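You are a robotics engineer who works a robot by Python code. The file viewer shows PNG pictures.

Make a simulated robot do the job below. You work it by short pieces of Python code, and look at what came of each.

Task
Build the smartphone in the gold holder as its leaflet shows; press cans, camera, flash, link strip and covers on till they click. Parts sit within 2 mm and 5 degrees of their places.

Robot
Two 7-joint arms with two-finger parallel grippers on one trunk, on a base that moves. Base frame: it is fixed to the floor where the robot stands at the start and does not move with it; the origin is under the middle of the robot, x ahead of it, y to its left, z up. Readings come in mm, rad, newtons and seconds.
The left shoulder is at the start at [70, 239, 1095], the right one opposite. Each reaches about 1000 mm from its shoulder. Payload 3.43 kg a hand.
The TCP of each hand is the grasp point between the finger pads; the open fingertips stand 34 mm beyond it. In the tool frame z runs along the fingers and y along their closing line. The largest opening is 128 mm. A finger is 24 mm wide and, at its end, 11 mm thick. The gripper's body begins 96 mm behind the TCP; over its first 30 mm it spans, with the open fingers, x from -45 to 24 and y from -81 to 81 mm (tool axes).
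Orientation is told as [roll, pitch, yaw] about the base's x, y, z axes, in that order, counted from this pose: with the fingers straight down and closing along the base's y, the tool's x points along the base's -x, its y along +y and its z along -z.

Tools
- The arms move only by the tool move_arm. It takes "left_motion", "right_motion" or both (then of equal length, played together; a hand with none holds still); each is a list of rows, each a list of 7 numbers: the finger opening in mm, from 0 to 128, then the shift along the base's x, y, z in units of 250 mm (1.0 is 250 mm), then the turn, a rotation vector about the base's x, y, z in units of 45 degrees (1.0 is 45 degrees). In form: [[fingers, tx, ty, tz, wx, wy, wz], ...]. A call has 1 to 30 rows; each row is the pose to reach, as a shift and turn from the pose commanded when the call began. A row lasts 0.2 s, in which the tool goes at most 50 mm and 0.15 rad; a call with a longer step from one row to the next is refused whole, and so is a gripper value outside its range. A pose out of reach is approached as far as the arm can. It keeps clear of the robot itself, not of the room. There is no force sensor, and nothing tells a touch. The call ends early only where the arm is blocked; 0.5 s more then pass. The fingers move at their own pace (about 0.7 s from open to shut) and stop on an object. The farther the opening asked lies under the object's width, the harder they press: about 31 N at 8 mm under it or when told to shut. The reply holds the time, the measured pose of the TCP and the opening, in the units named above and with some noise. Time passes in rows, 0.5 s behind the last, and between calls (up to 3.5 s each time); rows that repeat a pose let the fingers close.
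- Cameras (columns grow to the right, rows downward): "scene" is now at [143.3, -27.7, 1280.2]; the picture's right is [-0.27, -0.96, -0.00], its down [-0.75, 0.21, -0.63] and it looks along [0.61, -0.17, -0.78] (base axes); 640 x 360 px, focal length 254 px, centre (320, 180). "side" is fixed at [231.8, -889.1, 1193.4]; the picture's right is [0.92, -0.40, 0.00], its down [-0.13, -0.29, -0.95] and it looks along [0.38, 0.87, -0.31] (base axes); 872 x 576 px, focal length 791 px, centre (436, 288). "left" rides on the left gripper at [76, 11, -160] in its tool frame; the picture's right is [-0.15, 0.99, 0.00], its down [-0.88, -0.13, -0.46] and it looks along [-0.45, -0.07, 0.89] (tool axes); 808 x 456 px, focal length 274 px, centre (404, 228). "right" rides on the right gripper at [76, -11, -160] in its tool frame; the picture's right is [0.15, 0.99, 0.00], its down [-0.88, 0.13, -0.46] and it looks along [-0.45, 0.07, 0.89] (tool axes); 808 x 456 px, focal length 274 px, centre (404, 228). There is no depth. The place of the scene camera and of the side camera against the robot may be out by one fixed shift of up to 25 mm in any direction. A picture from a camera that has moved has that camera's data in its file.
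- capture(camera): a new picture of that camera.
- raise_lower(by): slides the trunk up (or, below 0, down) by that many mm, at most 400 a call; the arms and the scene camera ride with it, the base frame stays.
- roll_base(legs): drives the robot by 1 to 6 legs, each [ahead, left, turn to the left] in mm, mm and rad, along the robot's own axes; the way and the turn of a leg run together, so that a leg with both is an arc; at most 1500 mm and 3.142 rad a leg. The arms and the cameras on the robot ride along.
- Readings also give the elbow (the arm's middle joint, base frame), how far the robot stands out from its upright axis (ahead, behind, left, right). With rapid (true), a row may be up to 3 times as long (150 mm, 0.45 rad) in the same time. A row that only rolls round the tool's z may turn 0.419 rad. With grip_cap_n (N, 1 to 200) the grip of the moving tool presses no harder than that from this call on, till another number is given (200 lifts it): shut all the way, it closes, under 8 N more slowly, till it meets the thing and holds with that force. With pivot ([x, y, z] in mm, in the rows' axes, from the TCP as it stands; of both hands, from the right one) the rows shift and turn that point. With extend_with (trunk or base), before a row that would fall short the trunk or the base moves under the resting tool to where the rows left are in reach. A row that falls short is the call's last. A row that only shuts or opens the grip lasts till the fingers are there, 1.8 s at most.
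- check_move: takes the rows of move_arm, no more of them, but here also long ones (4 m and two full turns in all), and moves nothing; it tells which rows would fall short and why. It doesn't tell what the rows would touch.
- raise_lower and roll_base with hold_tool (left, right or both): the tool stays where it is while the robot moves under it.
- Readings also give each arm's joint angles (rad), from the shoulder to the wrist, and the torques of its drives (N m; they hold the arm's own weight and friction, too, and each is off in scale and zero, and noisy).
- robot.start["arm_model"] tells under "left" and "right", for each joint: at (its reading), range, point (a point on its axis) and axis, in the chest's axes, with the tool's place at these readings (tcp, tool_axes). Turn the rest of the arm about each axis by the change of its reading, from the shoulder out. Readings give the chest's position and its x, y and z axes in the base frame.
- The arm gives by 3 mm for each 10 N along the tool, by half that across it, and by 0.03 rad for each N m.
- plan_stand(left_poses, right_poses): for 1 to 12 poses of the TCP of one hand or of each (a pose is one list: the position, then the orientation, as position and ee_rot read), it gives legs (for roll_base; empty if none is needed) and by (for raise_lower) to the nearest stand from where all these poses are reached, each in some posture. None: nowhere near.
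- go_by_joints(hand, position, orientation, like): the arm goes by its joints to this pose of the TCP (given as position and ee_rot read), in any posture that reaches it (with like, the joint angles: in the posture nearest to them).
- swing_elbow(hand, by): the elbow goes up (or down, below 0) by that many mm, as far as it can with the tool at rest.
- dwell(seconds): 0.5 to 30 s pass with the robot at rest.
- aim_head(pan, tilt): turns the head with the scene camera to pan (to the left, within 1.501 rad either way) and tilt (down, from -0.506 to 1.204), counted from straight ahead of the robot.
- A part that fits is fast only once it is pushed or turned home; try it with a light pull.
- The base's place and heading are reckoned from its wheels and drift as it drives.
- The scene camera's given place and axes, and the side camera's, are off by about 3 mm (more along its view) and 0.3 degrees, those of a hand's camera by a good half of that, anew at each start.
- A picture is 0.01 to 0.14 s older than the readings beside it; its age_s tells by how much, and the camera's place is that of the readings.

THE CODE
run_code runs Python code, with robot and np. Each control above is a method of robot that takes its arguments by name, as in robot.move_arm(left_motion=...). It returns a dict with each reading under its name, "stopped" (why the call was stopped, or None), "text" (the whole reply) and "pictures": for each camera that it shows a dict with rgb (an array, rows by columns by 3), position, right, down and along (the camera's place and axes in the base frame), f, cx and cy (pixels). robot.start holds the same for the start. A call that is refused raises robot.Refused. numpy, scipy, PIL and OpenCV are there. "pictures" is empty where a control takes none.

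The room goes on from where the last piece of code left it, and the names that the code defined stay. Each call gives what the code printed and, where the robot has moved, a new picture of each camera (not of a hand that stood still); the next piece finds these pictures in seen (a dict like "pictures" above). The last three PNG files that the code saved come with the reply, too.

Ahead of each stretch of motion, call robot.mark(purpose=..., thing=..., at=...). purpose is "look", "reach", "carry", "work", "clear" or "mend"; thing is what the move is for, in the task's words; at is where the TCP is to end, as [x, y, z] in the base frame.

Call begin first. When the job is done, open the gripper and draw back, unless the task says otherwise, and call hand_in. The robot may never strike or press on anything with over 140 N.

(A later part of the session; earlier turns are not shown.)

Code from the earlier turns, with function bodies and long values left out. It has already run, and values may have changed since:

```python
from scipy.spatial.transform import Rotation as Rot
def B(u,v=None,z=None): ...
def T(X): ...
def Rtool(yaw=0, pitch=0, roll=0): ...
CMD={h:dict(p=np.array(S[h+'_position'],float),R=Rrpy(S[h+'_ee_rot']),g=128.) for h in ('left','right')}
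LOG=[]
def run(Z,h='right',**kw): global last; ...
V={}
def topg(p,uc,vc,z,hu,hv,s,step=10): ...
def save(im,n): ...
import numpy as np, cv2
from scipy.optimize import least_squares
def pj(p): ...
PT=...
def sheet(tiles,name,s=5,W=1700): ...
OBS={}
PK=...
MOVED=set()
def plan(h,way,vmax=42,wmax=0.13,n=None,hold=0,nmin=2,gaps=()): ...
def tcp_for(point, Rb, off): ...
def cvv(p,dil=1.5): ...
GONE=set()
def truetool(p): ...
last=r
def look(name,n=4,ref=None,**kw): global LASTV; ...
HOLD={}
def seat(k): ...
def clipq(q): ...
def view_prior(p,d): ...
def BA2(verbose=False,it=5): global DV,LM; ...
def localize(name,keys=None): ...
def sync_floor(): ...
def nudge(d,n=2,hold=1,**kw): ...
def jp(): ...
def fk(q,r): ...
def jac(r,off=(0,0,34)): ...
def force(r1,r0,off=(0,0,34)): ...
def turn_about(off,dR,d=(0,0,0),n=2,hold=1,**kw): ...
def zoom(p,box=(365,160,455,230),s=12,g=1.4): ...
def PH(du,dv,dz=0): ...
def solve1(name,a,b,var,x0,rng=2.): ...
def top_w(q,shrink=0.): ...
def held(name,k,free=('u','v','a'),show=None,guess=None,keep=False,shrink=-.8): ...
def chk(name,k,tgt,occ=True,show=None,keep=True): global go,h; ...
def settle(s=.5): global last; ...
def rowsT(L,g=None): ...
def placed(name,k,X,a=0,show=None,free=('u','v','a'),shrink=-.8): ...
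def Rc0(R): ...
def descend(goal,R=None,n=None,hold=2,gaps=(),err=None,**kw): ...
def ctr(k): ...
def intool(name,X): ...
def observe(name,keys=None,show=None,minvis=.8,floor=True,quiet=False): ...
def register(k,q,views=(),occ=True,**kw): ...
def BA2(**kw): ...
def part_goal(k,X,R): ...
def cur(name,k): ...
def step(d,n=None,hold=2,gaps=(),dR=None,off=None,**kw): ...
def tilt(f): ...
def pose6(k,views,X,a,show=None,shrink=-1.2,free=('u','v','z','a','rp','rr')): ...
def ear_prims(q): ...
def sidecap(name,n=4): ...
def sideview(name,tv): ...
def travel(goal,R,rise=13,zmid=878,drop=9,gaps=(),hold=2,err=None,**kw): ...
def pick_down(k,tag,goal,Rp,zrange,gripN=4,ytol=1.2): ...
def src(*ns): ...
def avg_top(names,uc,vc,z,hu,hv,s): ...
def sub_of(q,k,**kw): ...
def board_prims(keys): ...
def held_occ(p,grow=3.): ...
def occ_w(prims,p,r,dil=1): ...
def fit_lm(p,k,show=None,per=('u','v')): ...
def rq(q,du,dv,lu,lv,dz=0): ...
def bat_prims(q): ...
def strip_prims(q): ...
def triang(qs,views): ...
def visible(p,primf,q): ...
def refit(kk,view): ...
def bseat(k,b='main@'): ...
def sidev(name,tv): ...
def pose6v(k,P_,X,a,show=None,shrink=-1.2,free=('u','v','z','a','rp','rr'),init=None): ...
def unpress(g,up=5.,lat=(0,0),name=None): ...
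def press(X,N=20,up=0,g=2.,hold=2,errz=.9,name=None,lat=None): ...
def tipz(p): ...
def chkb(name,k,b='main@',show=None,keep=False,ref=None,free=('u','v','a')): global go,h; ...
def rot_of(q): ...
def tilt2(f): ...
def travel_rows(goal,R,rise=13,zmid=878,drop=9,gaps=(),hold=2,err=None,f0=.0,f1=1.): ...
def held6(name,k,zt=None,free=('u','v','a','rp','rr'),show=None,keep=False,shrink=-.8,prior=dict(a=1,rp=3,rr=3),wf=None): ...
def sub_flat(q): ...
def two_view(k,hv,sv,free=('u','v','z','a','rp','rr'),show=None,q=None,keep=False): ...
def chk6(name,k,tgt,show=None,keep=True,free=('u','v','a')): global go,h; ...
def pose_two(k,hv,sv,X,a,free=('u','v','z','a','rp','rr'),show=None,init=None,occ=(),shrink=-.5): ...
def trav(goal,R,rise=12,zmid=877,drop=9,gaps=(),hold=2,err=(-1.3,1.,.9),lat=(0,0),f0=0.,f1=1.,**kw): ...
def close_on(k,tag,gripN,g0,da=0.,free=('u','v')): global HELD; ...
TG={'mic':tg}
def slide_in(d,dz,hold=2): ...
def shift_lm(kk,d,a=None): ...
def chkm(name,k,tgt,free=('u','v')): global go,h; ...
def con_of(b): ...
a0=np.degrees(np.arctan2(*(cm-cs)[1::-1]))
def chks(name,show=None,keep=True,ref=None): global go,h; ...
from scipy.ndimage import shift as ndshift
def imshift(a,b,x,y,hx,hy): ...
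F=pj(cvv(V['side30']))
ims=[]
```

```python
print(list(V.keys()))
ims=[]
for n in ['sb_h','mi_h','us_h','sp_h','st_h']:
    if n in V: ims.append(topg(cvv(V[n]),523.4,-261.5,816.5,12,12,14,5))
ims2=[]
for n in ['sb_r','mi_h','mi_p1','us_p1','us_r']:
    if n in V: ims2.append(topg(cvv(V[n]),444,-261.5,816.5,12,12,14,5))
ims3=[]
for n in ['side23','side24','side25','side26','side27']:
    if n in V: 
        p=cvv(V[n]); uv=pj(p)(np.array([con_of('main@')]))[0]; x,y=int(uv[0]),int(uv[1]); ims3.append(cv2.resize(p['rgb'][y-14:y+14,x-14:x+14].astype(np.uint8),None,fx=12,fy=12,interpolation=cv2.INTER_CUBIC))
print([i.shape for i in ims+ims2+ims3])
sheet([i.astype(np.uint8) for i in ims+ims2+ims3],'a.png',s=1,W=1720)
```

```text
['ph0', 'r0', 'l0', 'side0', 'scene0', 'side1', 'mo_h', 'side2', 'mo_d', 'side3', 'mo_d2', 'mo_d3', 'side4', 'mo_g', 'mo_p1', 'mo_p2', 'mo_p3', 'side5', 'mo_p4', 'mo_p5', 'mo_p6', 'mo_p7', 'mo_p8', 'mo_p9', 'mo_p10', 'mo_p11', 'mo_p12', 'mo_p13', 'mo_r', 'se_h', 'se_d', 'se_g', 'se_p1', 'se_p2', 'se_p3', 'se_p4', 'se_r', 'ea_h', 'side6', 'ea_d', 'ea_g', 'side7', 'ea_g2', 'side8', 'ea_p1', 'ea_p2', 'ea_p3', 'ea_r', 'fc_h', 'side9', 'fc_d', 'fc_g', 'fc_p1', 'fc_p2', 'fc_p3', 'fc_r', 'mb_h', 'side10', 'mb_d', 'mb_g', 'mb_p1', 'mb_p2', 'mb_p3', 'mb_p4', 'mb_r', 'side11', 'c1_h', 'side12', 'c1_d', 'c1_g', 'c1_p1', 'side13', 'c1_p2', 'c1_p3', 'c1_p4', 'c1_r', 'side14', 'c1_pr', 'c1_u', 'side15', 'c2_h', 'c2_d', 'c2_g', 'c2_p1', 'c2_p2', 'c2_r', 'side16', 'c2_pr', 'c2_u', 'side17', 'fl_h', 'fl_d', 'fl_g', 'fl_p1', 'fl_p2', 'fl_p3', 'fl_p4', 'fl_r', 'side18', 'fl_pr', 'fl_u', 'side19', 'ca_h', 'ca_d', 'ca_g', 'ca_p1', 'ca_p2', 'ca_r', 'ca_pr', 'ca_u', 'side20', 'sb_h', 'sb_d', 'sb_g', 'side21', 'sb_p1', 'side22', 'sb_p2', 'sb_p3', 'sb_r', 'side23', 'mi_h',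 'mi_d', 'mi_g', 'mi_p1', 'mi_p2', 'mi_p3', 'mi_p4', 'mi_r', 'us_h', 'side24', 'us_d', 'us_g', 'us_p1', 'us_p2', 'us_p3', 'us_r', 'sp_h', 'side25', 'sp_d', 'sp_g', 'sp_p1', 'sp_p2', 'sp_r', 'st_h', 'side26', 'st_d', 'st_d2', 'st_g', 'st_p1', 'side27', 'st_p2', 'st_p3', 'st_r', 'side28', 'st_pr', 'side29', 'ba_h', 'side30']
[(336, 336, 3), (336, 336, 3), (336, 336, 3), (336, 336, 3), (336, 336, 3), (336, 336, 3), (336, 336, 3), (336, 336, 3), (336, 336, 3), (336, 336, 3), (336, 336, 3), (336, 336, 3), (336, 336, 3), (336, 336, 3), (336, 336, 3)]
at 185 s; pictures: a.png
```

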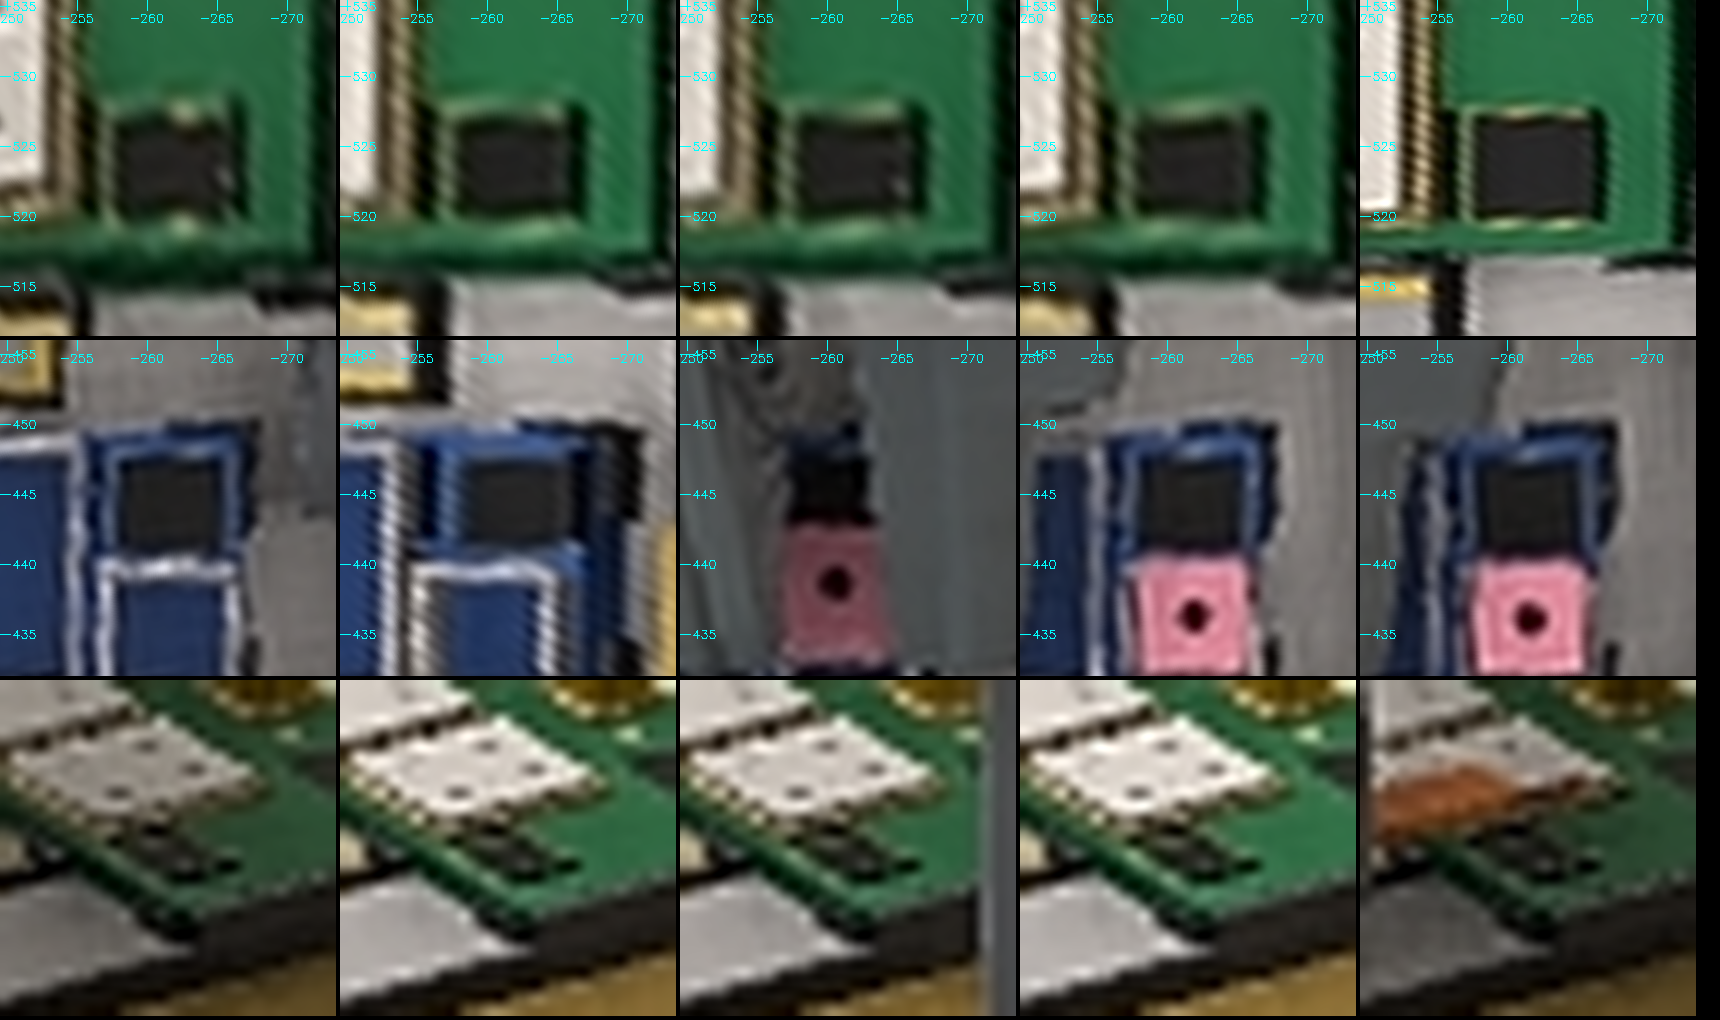

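```python
for a_,b_ in [('c1_r','c1_pr'),('c2_r','c2_pr'),('fl_r','fl_pr'),('ca_r','ca_pr'),('st_r','st_pr')]:
    for n in (a_,b_):
        p=V[n]; pos,R=truetool(p); print(n,'tool',T(pos).round(2),'tip',T(pos+34*R[:,2]).round(2),'cmd',T(p['cmd']['p']).round(2),'ERR',T(pos-p['cmd']['p']).round(2),'rot',np.degrees(T(Rot.from_matrix(R@p['cmd']['R'].T).as_rotvec())).round(2))
for i in range(len(LOG)-6,len(LOG)):
    r=LOG[i]['r']; print(i,T(LOG[i]['cmd']['p']).round(2),LOG[i]['cmd']['g'],r['right_joint torques'],force(r,LOG[-3]['r'])[0].round(1))
print(T(force(LOG[-2]['r'],LOG[-3]['r'])[0]).round(1))
print(list(last.keys()))
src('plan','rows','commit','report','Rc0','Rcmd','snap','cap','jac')
```

```text
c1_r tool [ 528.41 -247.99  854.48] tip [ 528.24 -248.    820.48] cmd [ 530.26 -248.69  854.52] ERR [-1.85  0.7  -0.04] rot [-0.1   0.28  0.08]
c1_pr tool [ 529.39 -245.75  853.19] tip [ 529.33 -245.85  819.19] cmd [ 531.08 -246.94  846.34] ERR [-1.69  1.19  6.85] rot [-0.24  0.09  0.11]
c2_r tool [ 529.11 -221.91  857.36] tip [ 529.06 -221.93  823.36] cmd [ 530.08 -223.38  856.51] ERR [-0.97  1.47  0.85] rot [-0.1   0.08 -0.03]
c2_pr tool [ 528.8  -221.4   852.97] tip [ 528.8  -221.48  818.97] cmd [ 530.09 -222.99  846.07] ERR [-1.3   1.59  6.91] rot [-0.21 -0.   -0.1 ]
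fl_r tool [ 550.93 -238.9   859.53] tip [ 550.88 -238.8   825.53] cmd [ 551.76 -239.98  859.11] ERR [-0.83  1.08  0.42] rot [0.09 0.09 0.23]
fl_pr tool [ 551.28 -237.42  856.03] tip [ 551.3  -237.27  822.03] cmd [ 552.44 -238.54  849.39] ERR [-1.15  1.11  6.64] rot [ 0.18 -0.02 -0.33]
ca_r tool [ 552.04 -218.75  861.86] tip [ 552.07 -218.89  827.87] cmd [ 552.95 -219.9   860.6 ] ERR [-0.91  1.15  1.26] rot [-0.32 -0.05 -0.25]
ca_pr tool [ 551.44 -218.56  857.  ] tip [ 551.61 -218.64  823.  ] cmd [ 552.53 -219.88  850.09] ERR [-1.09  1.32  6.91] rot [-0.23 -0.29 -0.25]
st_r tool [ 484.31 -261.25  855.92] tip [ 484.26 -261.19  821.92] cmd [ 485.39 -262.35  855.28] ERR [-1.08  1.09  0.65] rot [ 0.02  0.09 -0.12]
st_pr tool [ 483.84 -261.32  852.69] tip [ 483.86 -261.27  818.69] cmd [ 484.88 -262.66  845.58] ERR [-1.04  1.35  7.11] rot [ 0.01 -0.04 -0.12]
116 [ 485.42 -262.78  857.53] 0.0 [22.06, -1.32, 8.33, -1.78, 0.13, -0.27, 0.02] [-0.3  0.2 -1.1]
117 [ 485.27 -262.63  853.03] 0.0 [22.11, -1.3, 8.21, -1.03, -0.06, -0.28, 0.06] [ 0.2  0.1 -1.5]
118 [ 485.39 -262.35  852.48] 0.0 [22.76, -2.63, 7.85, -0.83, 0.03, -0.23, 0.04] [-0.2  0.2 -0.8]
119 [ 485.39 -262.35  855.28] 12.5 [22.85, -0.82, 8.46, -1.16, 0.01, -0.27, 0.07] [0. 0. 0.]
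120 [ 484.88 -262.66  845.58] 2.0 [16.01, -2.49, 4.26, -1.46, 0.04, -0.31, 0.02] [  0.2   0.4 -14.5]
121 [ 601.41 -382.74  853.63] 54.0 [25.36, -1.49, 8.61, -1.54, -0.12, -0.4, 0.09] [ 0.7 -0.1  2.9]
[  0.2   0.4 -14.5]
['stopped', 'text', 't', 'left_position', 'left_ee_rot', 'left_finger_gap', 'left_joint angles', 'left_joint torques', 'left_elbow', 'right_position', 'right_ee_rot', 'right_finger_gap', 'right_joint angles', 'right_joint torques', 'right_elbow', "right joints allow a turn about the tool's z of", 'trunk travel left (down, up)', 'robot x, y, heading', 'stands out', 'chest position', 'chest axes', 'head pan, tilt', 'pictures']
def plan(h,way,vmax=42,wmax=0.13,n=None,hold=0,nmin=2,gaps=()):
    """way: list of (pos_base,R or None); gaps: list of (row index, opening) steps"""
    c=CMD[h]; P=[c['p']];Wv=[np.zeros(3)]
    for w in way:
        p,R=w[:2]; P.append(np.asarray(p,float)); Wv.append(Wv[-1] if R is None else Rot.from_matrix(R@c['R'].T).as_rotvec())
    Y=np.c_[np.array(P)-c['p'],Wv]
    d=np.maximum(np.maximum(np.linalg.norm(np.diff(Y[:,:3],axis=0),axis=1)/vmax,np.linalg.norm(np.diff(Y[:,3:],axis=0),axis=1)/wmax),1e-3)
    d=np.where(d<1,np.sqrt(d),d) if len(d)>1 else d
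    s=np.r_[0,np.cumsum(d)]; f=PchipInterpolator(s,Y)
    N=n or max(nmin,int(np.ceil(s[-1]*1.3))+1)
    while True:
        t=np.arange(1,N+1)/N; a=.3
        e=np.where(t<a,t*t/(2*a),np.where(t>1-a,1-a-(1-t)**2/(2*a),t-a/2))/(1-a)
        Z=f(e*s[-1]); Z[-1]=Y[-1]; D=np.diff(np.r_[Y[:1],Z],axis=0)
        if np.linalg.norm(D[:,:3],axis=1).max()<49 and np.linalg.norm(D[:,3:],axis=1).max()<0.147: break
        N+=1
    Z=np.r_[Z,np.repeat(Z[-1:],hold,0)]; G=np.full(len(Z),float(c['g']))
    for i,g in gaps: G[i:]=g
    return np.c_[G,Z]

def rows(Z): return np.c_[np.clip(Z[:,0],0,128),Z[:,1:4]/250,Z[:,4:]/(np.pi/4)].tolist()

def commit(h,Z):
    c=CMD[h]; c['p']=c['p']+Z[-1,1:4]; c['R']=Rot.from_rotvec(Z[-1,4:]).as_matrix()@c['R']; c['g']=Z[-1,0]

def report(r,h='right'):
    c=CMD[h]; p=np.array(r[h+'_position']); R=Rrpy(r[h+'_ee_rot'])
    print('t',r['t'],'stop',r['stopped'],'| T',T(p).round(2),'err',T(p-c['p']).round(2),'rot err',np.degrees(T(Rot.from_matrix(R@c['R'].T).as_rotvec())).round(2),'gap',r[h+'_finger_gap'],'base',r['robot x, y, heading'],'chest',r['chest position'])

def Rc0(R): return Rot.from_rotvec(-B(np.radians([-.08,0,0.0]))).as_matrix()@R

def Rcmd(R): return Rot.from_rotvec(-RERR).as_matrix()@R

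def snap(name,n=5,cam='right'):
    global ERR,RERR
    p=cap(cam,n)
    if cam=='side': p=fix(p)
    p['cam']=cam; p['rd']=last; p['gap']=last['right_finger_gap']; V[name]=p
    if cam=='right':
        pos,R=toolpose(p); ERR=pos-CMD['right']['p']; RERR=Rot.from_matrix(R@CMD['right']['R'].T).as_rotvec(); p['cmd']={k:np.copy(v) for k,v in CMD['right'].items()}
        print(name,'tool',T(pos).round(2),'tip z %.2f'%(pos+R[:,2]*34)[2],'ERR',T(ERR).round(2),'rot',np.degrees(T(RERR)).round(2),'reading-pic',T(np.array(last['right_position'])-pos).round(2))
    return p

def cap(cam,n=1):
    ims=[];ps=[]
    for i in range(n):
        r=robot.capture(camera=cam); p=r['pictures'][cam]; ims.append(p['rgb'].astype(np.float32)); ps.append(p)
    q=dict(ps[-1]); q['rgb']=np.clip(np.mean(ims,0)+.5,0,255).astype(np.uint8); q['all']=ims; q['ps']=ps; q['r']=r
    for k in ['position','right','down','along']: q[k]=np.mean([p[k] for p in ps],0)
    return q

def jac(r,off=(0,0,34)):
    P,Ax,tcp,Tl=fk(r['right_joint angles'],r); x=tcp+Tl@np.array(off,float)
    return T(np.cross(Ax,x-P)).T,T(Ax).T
at 185 s; pictures: none, as the robot has not moved
```

```python
k='strip'; R_=Rtool(0); c=CMD['right']['p']
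gT=np.array([484.85,-262.65,859.0]); g=B(gT); R1=V['st_pr']['cmd']['R']
mid=(c+g)/2; mid[2]=874
w=Rot.from_matrix(R1@CMD['right']['R'].T).as_rotvec()
Z=plan('right',[(c+[0,0,9],None),(mid,R1),(g+[0,0,6],R1),(g,R1)],hold=0,gaps=((2,2.),),wmax=.19,vmax=45)
zs=np.r_[np.linspace(859,839.8,8)[1:],839.8,839.8]
P=np.repeat(Z[-1:],len(zs),0); P[:,3]+=zs-859
Z=np.r_[Z,P]; print(len(Z))
robot.mark(purpose='mend',thing='link strip',at=B(np.array([483.8,-261.5,852.5])).tolist())
r0=last; run(Z,grip_cap_n=200); print('F',force(last,LOG[119]['r'])[0].round(1))
p=look('st_pr2',ref='st_pr'); sidecap('side31'); print('tip %.2f'%tipz(p))
for nm,X in [('near2',TG['strip']+[-26,0,0]),('near',TG['strip']+[-36,0,0]),('far',TG['strip']+[38,0,0]),('mic',TG['mic']),('flash',LM['flash@']),('can1',LM['can1@'])]:
    x,y=np.round(F(np.array([X]))[0]).astype(int)
    print(nm,x,y,[imshift(V['side29']['rgb'],V[n]['rgb'],x,y,4,3) for n in ['side31']])
ims=[]
for n in ['side29','side31']:
    ims.append(cv2.resize(V[n]['rgb'][381-28:381+28,414-55:414+55].astype(np.uint8),None,fx=9,fy=9,interpolation=cv2.INTER_CUBIC))
save(np.vstack(ims),'a.png')
```

```text
17
t 188.6 stop None | T [ 482.91 -261.62  851.5 ] err [-1.94  1.03 11.7 ] rot err [-0.14 -0.17  0.11] gap 0.0 base [0.6, 1.5, -0.003] chest [1.9, 1.5, 1096.0]
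F [  2.4   2.2 -28.5]
st_pr2 tool [ 483.88 -260.5   853.35] tip z 819.35 ERR [-0.97  2.15 13.55] rot [ 0.04 -0.22  0.06] reading-pic [-0.97 -1.12 -1.85]
loc n 11 rms 0.06 st_pr2 true tool [ 483.34 -260.84  852.38] tip [ 483.44 -260.82  818.38] ERR [-1.51  1.81 12.58] rot [-0.05 -0.16  0.03] dv [ 0.02 -0.75  0.6   0.07 -0.09 -0.02]
tip 4.93
near2 394 388 [(array([-0.02,  0.02]), 5.1)]
near 386 390 [(array([-0.03, -0.05]), 7.8)]
far 443 374 [(array([0.42, 0.25]), 18.2)]
mic 375 391 [(array([ 0.08, -0.03]), 10.8)]
flash 452 357 [(array([0.26, 0.51]), 19.9)]
can1 441 367 [(array([0.17, 0.11]), 11.5)]
at 189 s; pictures: scene, right, side, a.png
```

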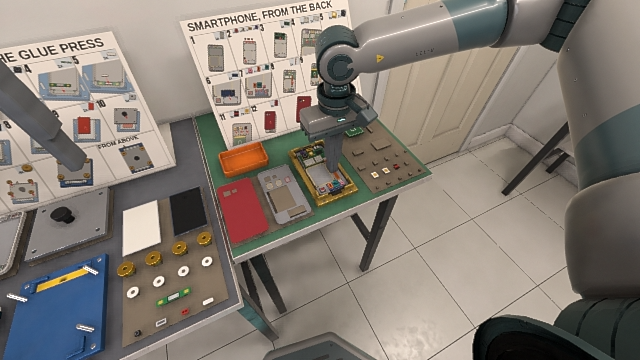

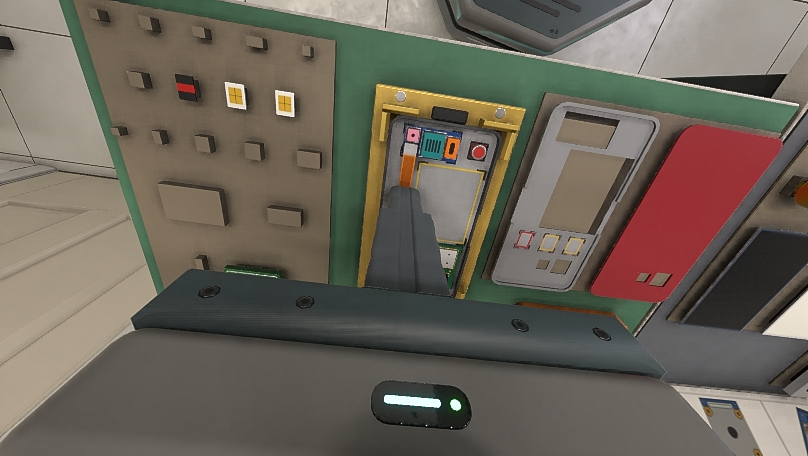

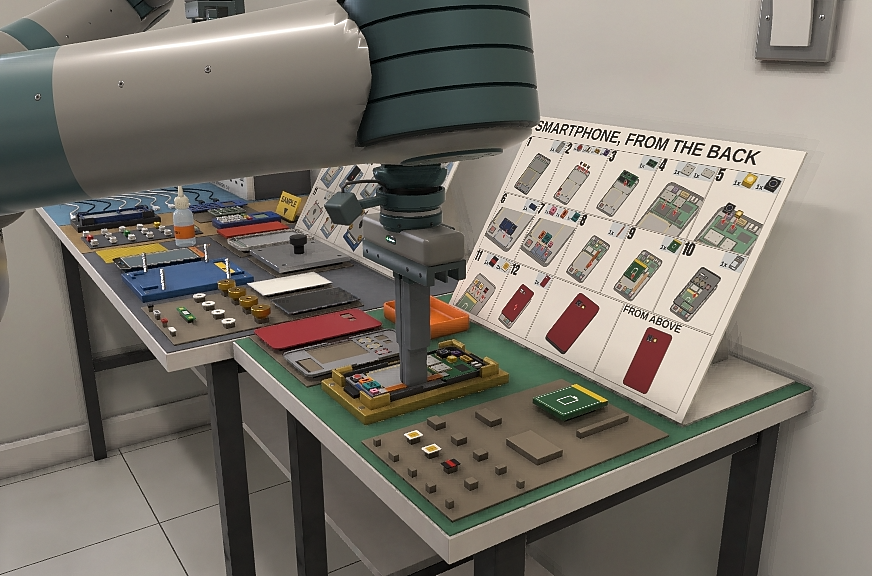

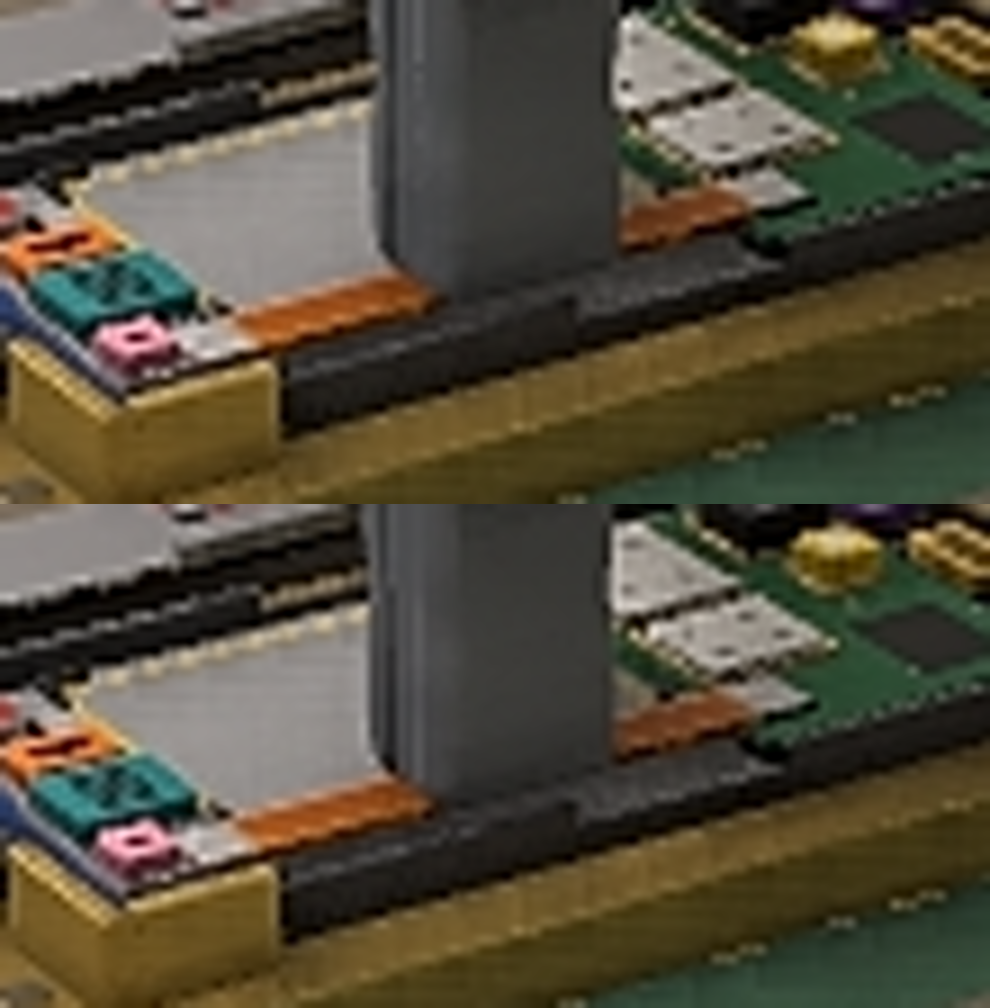

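```python
robot.mark(purpose='clear',thing='link strip',at=B(np.array([483.6,-261.2,857.5])).tolist())
run(rowsT([[0,0,4],[0,0,9],[0,0,13.5],[0,0,16.8]]))
p=look('st_u2',ref='st_pr2'); sidecap('side32'); print('tip %.2f'%tipz(p))
for nm,X in [('near2',TG['strip']+[-26,0,0]),('near',TG['strip']+[-36,0,0]),('far',TG['strip']+[38,0,0]),('mic',TG['mic']),('flash',LM['flash@']),('can1',LM['can1@'])]:
    x,y=np.round(F(np.array([X]))[0]).astype(int)
    print(nm,x,y,[imshift(V[m]['rgb'],V['side32']['rgb'],x,y,4,3) for m in ['side28','side31']])
ims=[]
for n in ['side28','side31','side32']:
    ims.append(cv2.resize(V[n]['rgb'][381-28:381+28,414-55:414+55].astype(np.uint8),None,fx=9,fy=9,interpolation=cv2.INTER_CUBIC))
save(np.vstack(ims),'a.png')
```

```text
t 189.9 stop None | T [ 482.89 -260.6   857.1 ] err [-1.96  2.05  0.5 ] rot err [-0.02 -0.06 -0.01] gap 0.0 base [0.6, 1.5, -0.003] chest [3.9, -0.1, 1094.5]
st_u2 tool [ 482.42 -260.67  857.04] tip z 823.04 ERR [-2.43  1.98  0.44] rot [ 0.15  0.03 -0.02] reading-pic [0.46 0.07 0.06]
loc n 11 rms 0.05 st_u2 true tool [ 483.04 -261.04  857.57] tip [ 483.04 -260.96  823.57] ERR [-1.81  1.61  0.97] rot [ 0.07  0.   -0.04] dv [-0.18  0.69 -0.22 -0.01 -0.09 -0.02]
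tip 10.12
near2 394 388 [(array([0.25, 1.01]), 7.6), (array([-0.88,  0.02]), 4.1)]
near 386 390 [(array([0.31, 0.63]), 33.0), (array([-0.12, -0.11]), 13.0)]
far 443 374 [(array([0.38, 0.87]), 18.0), (array([ 0.34, -0.49]), 19.4)]
mic 375 391 [(array([-0.03,  0.06]), 19.5), (array([-0.15, -0.14]), 24.0)]
flash 452 357 [(array([-0.08,  0.  ]), 6.1), (array([-0.13,  0.42]), 17.7)]
can1 441 367 [(array([0.04, 0.03]), 10.8), (array([0.17, 0.08]), 12.2)]
at 190 s; pictures: scene, right, side, a.png
```

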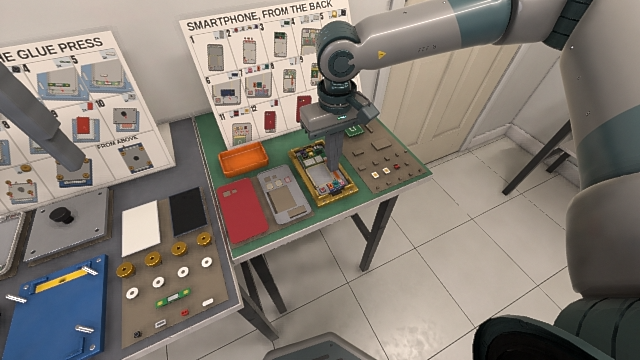

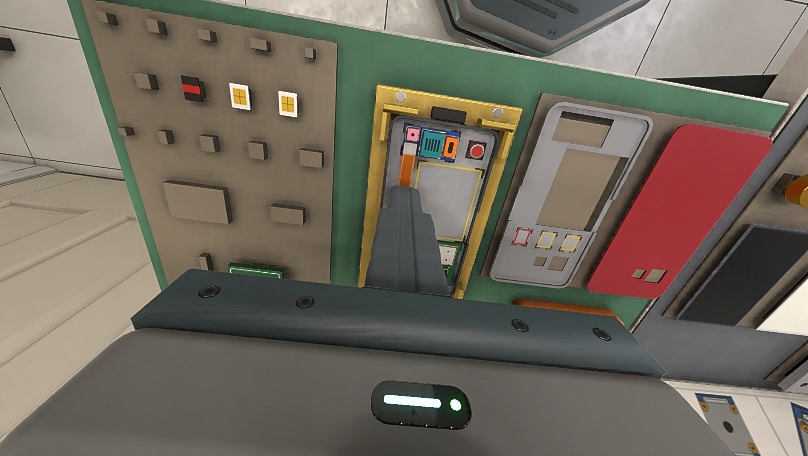

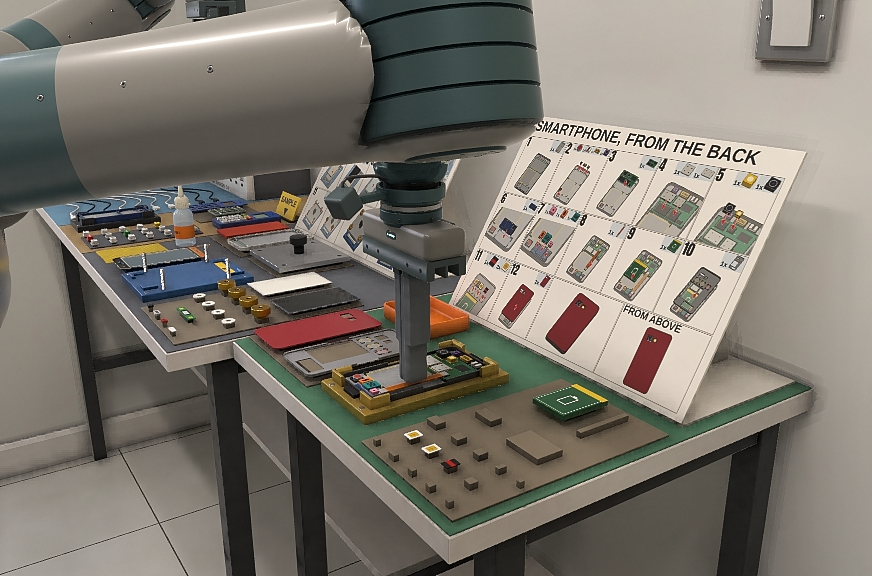

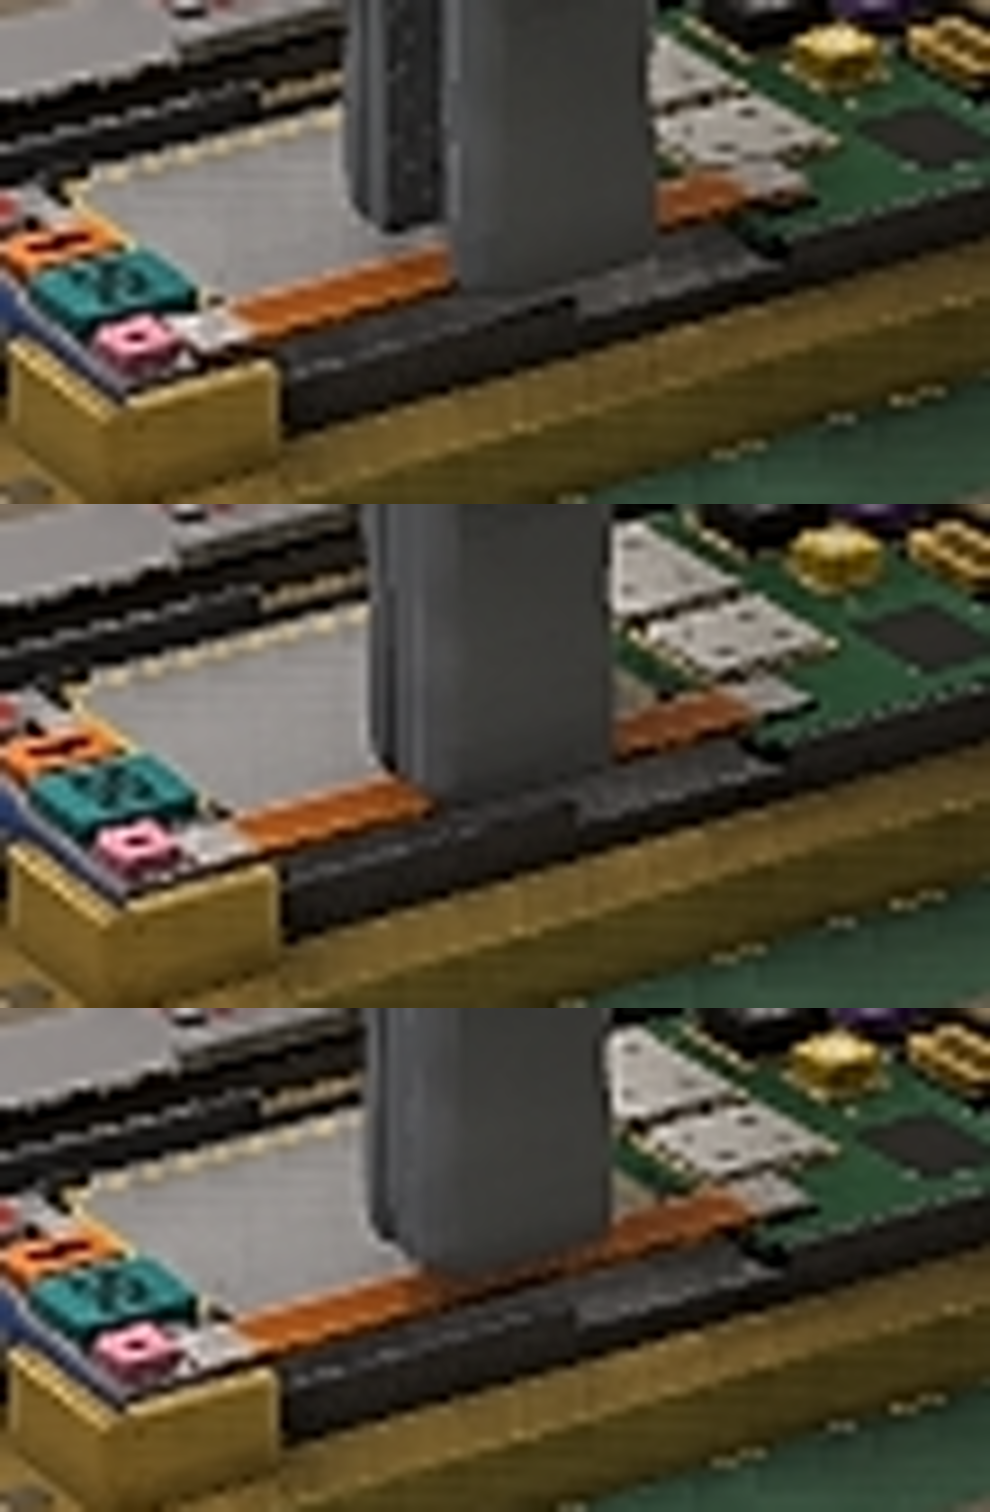

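```python
k='strip'
q=pose6v('strip',[cvv(V['st_u2'],dil=1),sidev('side32','st_u2')],TG['strip'],a0)
PT['bat']['h']=5.6
k='bat'; Rp=Rtool(-0.2); goal=tcp_for(ctr('bat'),Rp,[0,0,33.6])
robot.mark(purpose='reach',thing='battery',at=goal.tolist())
trav(goal,Rp,rise=8,zmid=873,drop=9,gaps=((1,54.),),err=(-1.4,.9,.6))
p=look('ba_d',ref='ba_h'); print('in tool',intool('ba_d',ctr('bat')).round(2))
```

```text
strip off [ 0.09  0.37 -0.37] yaw 0.5 pitch 0.3 roll -2.7 rms 6.14
rows 10
t 192.2 stop None | T [ 600.5  -382.95  850.1 ] err [-1.01  0.5   1.87] rot err [-0.02 -0.    0.21] gap 54.0 base [0.6, 1.5, -0.003] chest [4.2, -0.4, 1094.3]
ba_d tool [ 599.81 -382.7   848.27] tip z 814.27 ERR [-1.7   0.74  0.04] rot [0.14 0.08 0.06] reading-pic [ 0.69 -0.24  1.83]
drop m_sd [-0.01 -0.63]
drop fcam@ [ 0.12 -0.46]
drop ear@ [-0.06 -0.49]
loc n 7 rms 0.16 ba_d true tool [ 600.22 -383.27  849.14] tip [ 600.22 -383.16  815.14] ERR [-1.29  0.17  0.91] rot [ 0.11 -0.    0.03] dv [-0.46  0.44 -0.63 -0.08 -0.05 -0.  ]
in tool [ 0.12  0.62 33.91]
at 192 s; pictures: scene, right, side
```

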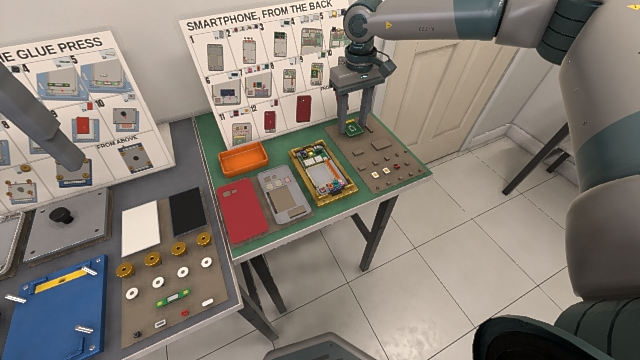

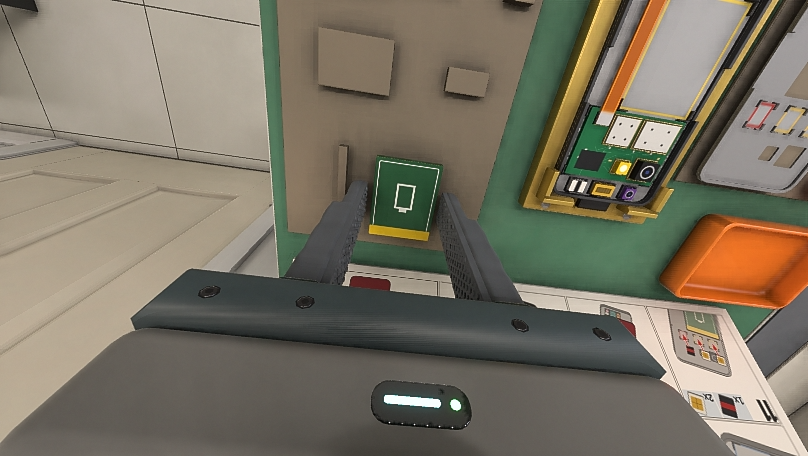

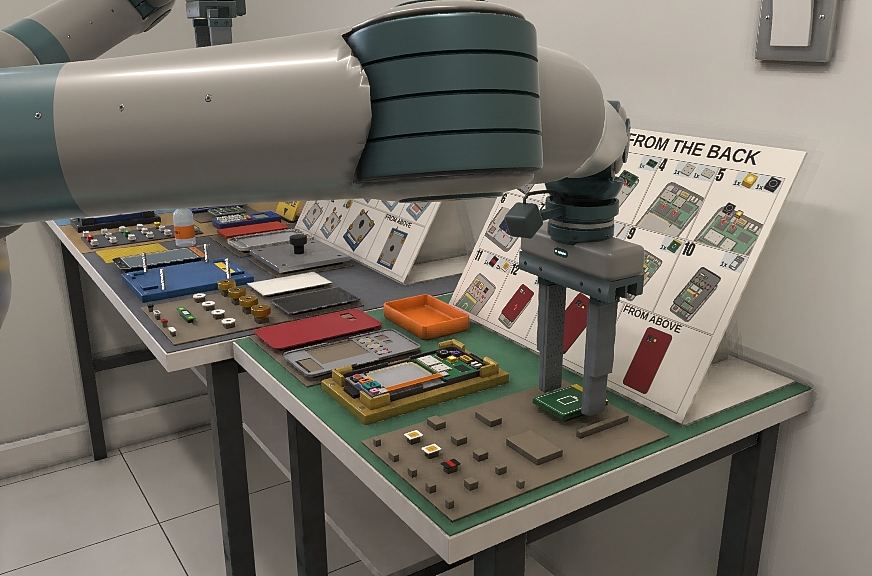

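```python
sidecap('side33')
for n in ['st_h','ba_h','ba_d']:
    keep={kk:dict(v) for kk,v in OBS.items()}
    print(n); observe(n)
    for kk in OBS: OBS[kk]=keep[kk]
ims=[topg(cvv(V[n]),535,-239,817,50,42,7,10) for n in ['st_h','ba_h','ba_d']]
save(np.hstack(ims).astype(np.uint8),'a.png')
ims=[cv2.resize(V[n]['rgb'][335:425,325:515].astype(np.uint8),None,fx=8,fy=8,interpolation=cv2.INTER_CUBIC) for n in ['side30','side33']]
save(np.vstack(ims),'b.png')
```

```text
st_h
{'sensor@': (-0.08, -0.02), 'ear@': (-0.0, 0.08), 'fcam@': (-0.02, -0.05), 'main@': (-0.05, -0.13), 'bat': (0.05, -0.02), 'can1@': (-0.0, 0.05), 'can2@': (0.02, 0.09), 'flash@': (0.0, 0.0), 'cam@': (-0.01, 0.01)}
ba_h
{'m_sim1': (0.09, 0.08), 'm_sd': (0.09, 0.09), 'sensor@': (0.11, 0.03), 'ear@': (0.15, 0.15), 'fcam@': (0.13, 0.04), 'main@': (-0.2, -0.34), 'bat': (0.22, 0.13), 'can1@': (-0.26, 0.0), 'can2@': (-0.11, 0.06), 'flash@': (-0.21, -0.26), 'cam@': (-0.11, -0.15)}
ba_d
{'m_sd': (0.58, 0.36), 'sensor@': (0.2, 0.08), 'ear@': (0.36, 0.28), 'fcam@': (0.42, 0.14), 'main@': (-0.09, -0.28), 'bat': (-0.01, 0.07), 'can1@': (-0.12, 0.07), 'can2@': (0.05, 0.12), 'flash@': (-0.03, -0.12), 'cam@': (0.03, -0.02)}
at 192 s; pictures: a.png, b.png
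```

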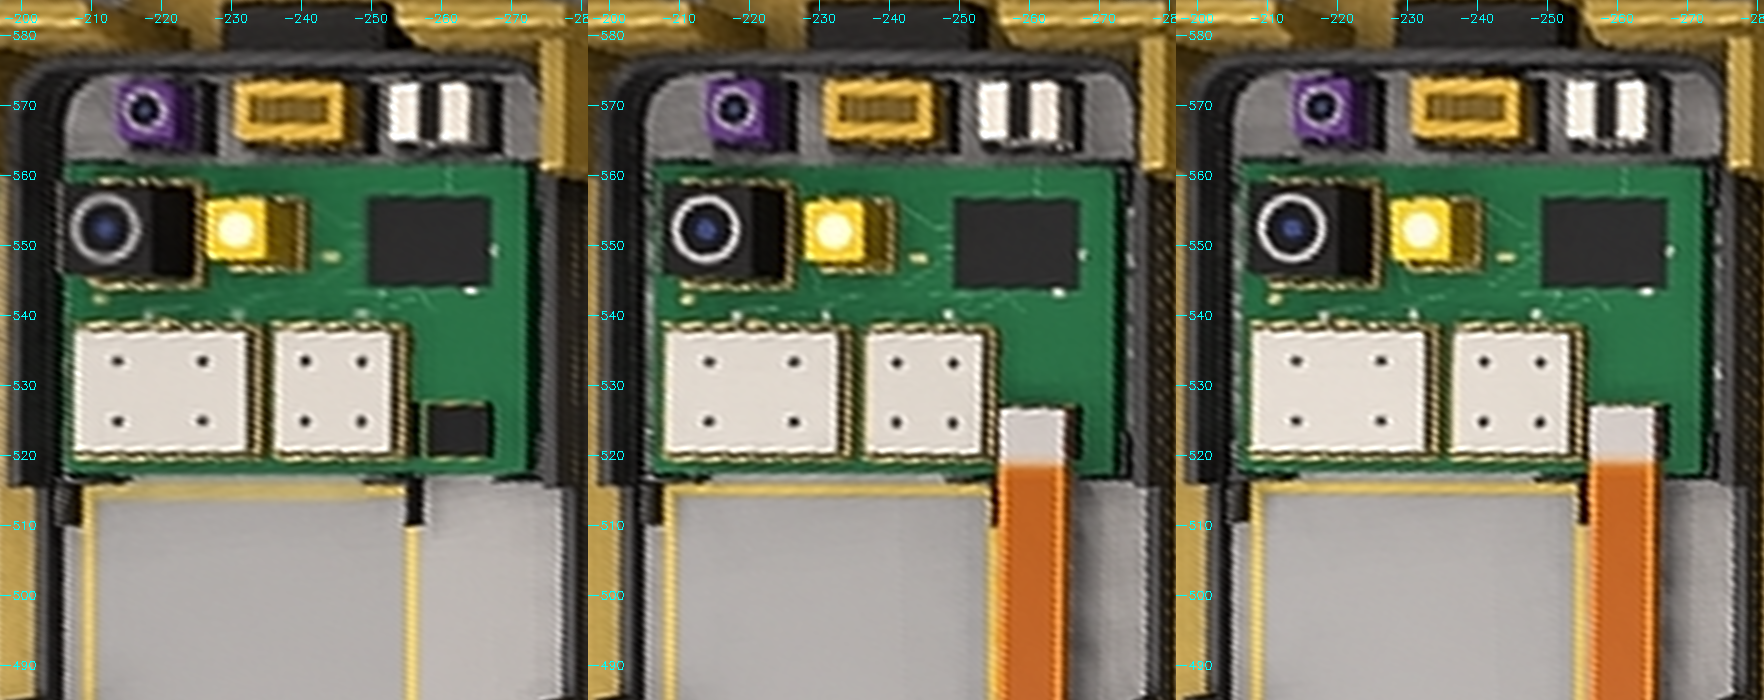

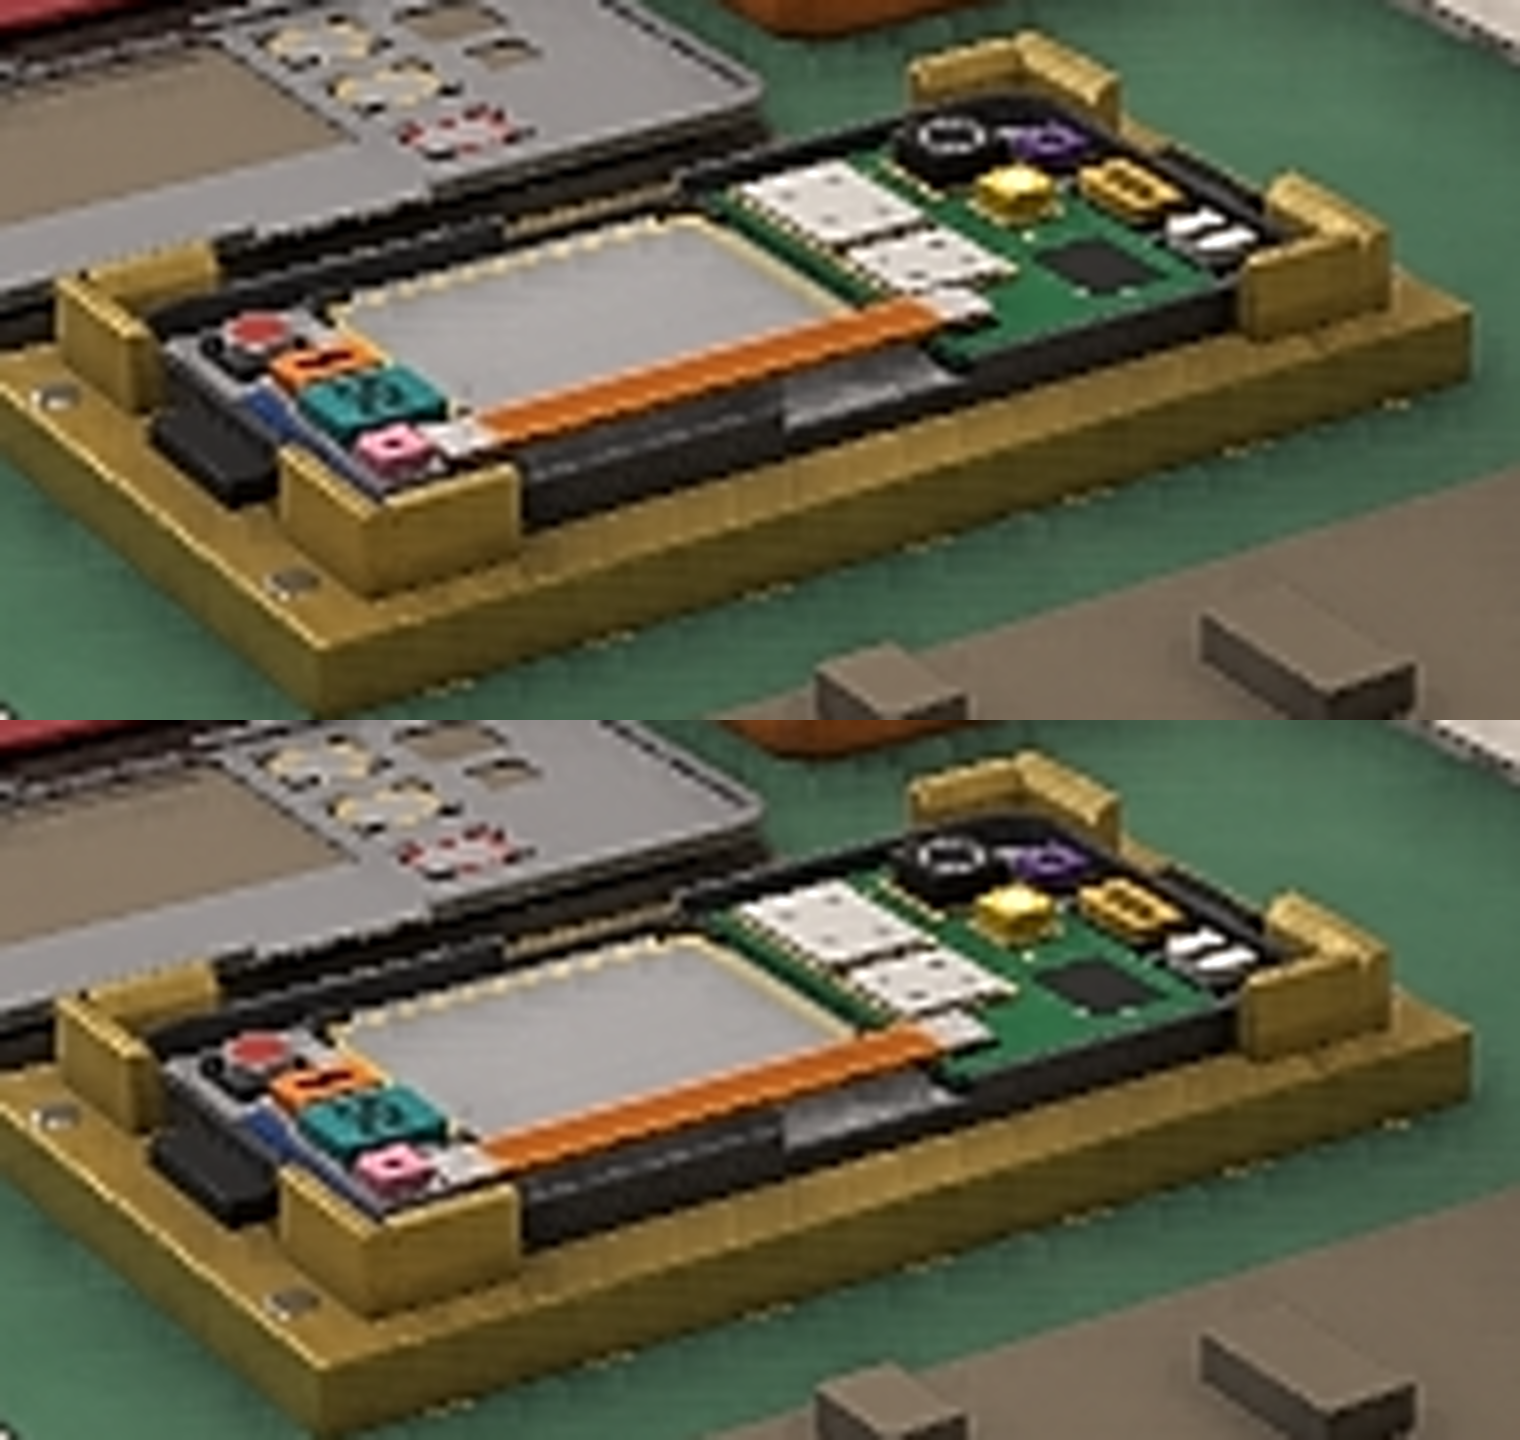

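```python
MB=['main@','can1@','can2@','flash@','cam@']
observe('ba_d',quiet=True)
localize('ba_d',[kk for kk in OBS if kk not in MB])
for kk in MB: refit(kk,'ba_d')
g0=intool('ba_d',ctr('bat')); print(g0.round(2))
```

```text
loc n 5 rms 0.07 ba_d true tool [ 600.26 -383.32  849.18] tip [ 600.24 -383.23  815.18] ERR [-1.24  0.12  0.96] rot [0.07 0.04 0.18] dv [-0.63  0.64 -0.66 -0.03 -0.01 -0.14]
main@ [ 539.18 -238.94  816.51] a -0.11
can1@ [ 528.56 -246.31  818.52] a -0.60
can2@ [ 528.64 -221.75  818.54] a -0.18
flash@ [ 551.27 -236.04  821.54] a 2.78
cam@ [ 551.21 -218.94  822.48] a -1.37
[ 0.13  0.69 33.96]
at 192 s; pictures: none, as the robot has not moved
```

```python
k='bat'; tiles=[]
Z=rowsT([[0,.6,-.9]]*2); Z[1,0]=0; MOVED.add(k); run(Z,grip_cap_n=8); jp()
p=look('ba_g'); g=intool('ba_g',ctr(k)); print('in tool',g.round(2))
HOLD[k]=dict(da=0.); held('ba_g',k,guess=[g[0],0,g[2]],show=tiles); HELD=k
sheet(tiles,'a.png',s=6)
print(seat('bat'),PK['p_bat'])
```

```text
t 193.4 stop None | T [ 600.62 -382.86  849.2 ] err [-0.89 -0.02  1.87] rot err [-0.02  0.11  0.21] gap 47.4 base [0.6, 1.5, -0.003] chest [4.2, -0.4, 1094.3]
[1.744, 0.723, -1.869, 1.595, -1.443, 1.384, -2.473] [25.26, -2.04, 8.9, -1.26, 0.02, -0.12, 0.01] [408.3, -498.4, 1144.5]
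ba_g tool [ 600.99 -382.09  848.53] tip z 814.54 ERR [-0.51  0.76  1.21] rot [0.17 0.11 0.17] reading-pic [-0.38 -0.78  0.67]
loc n 9 rms 0.08 ba_g true tool [ 600.51 -382.5   848.64] tip [ 600.44 -382.43  814.64] ERR [-0.99  0.34  1.32] rot [0.05 0.13 0.17] dv [-0.01 -0.32 -0.34  0.03 -0.11 -0.05]
in tool [ 0.33 -0.11 33.42]
held bat tool off [ 0.48  0.   33.42] da -0.01 rms 9.6 at [ 599.96 -382.43  815.23] yaw -0.05
[ 484.27851854 -228.89036563  813.4525321 ] {'u': np.float64(484.2785185363083), 'v': np.float64(-228.89036562792631), 'z': np.float64(813.4525320972931), 'a': -0.28, 'lu': 62, 'lv': 48, 'lw': np.float64(1.5209360977509827), 'c': 0.37, 't': 0.8, 'wh': 2.05, 'L': np.float64(6.835470225704167)}
at 193 s; pictures: scene, right, side, a.png
```

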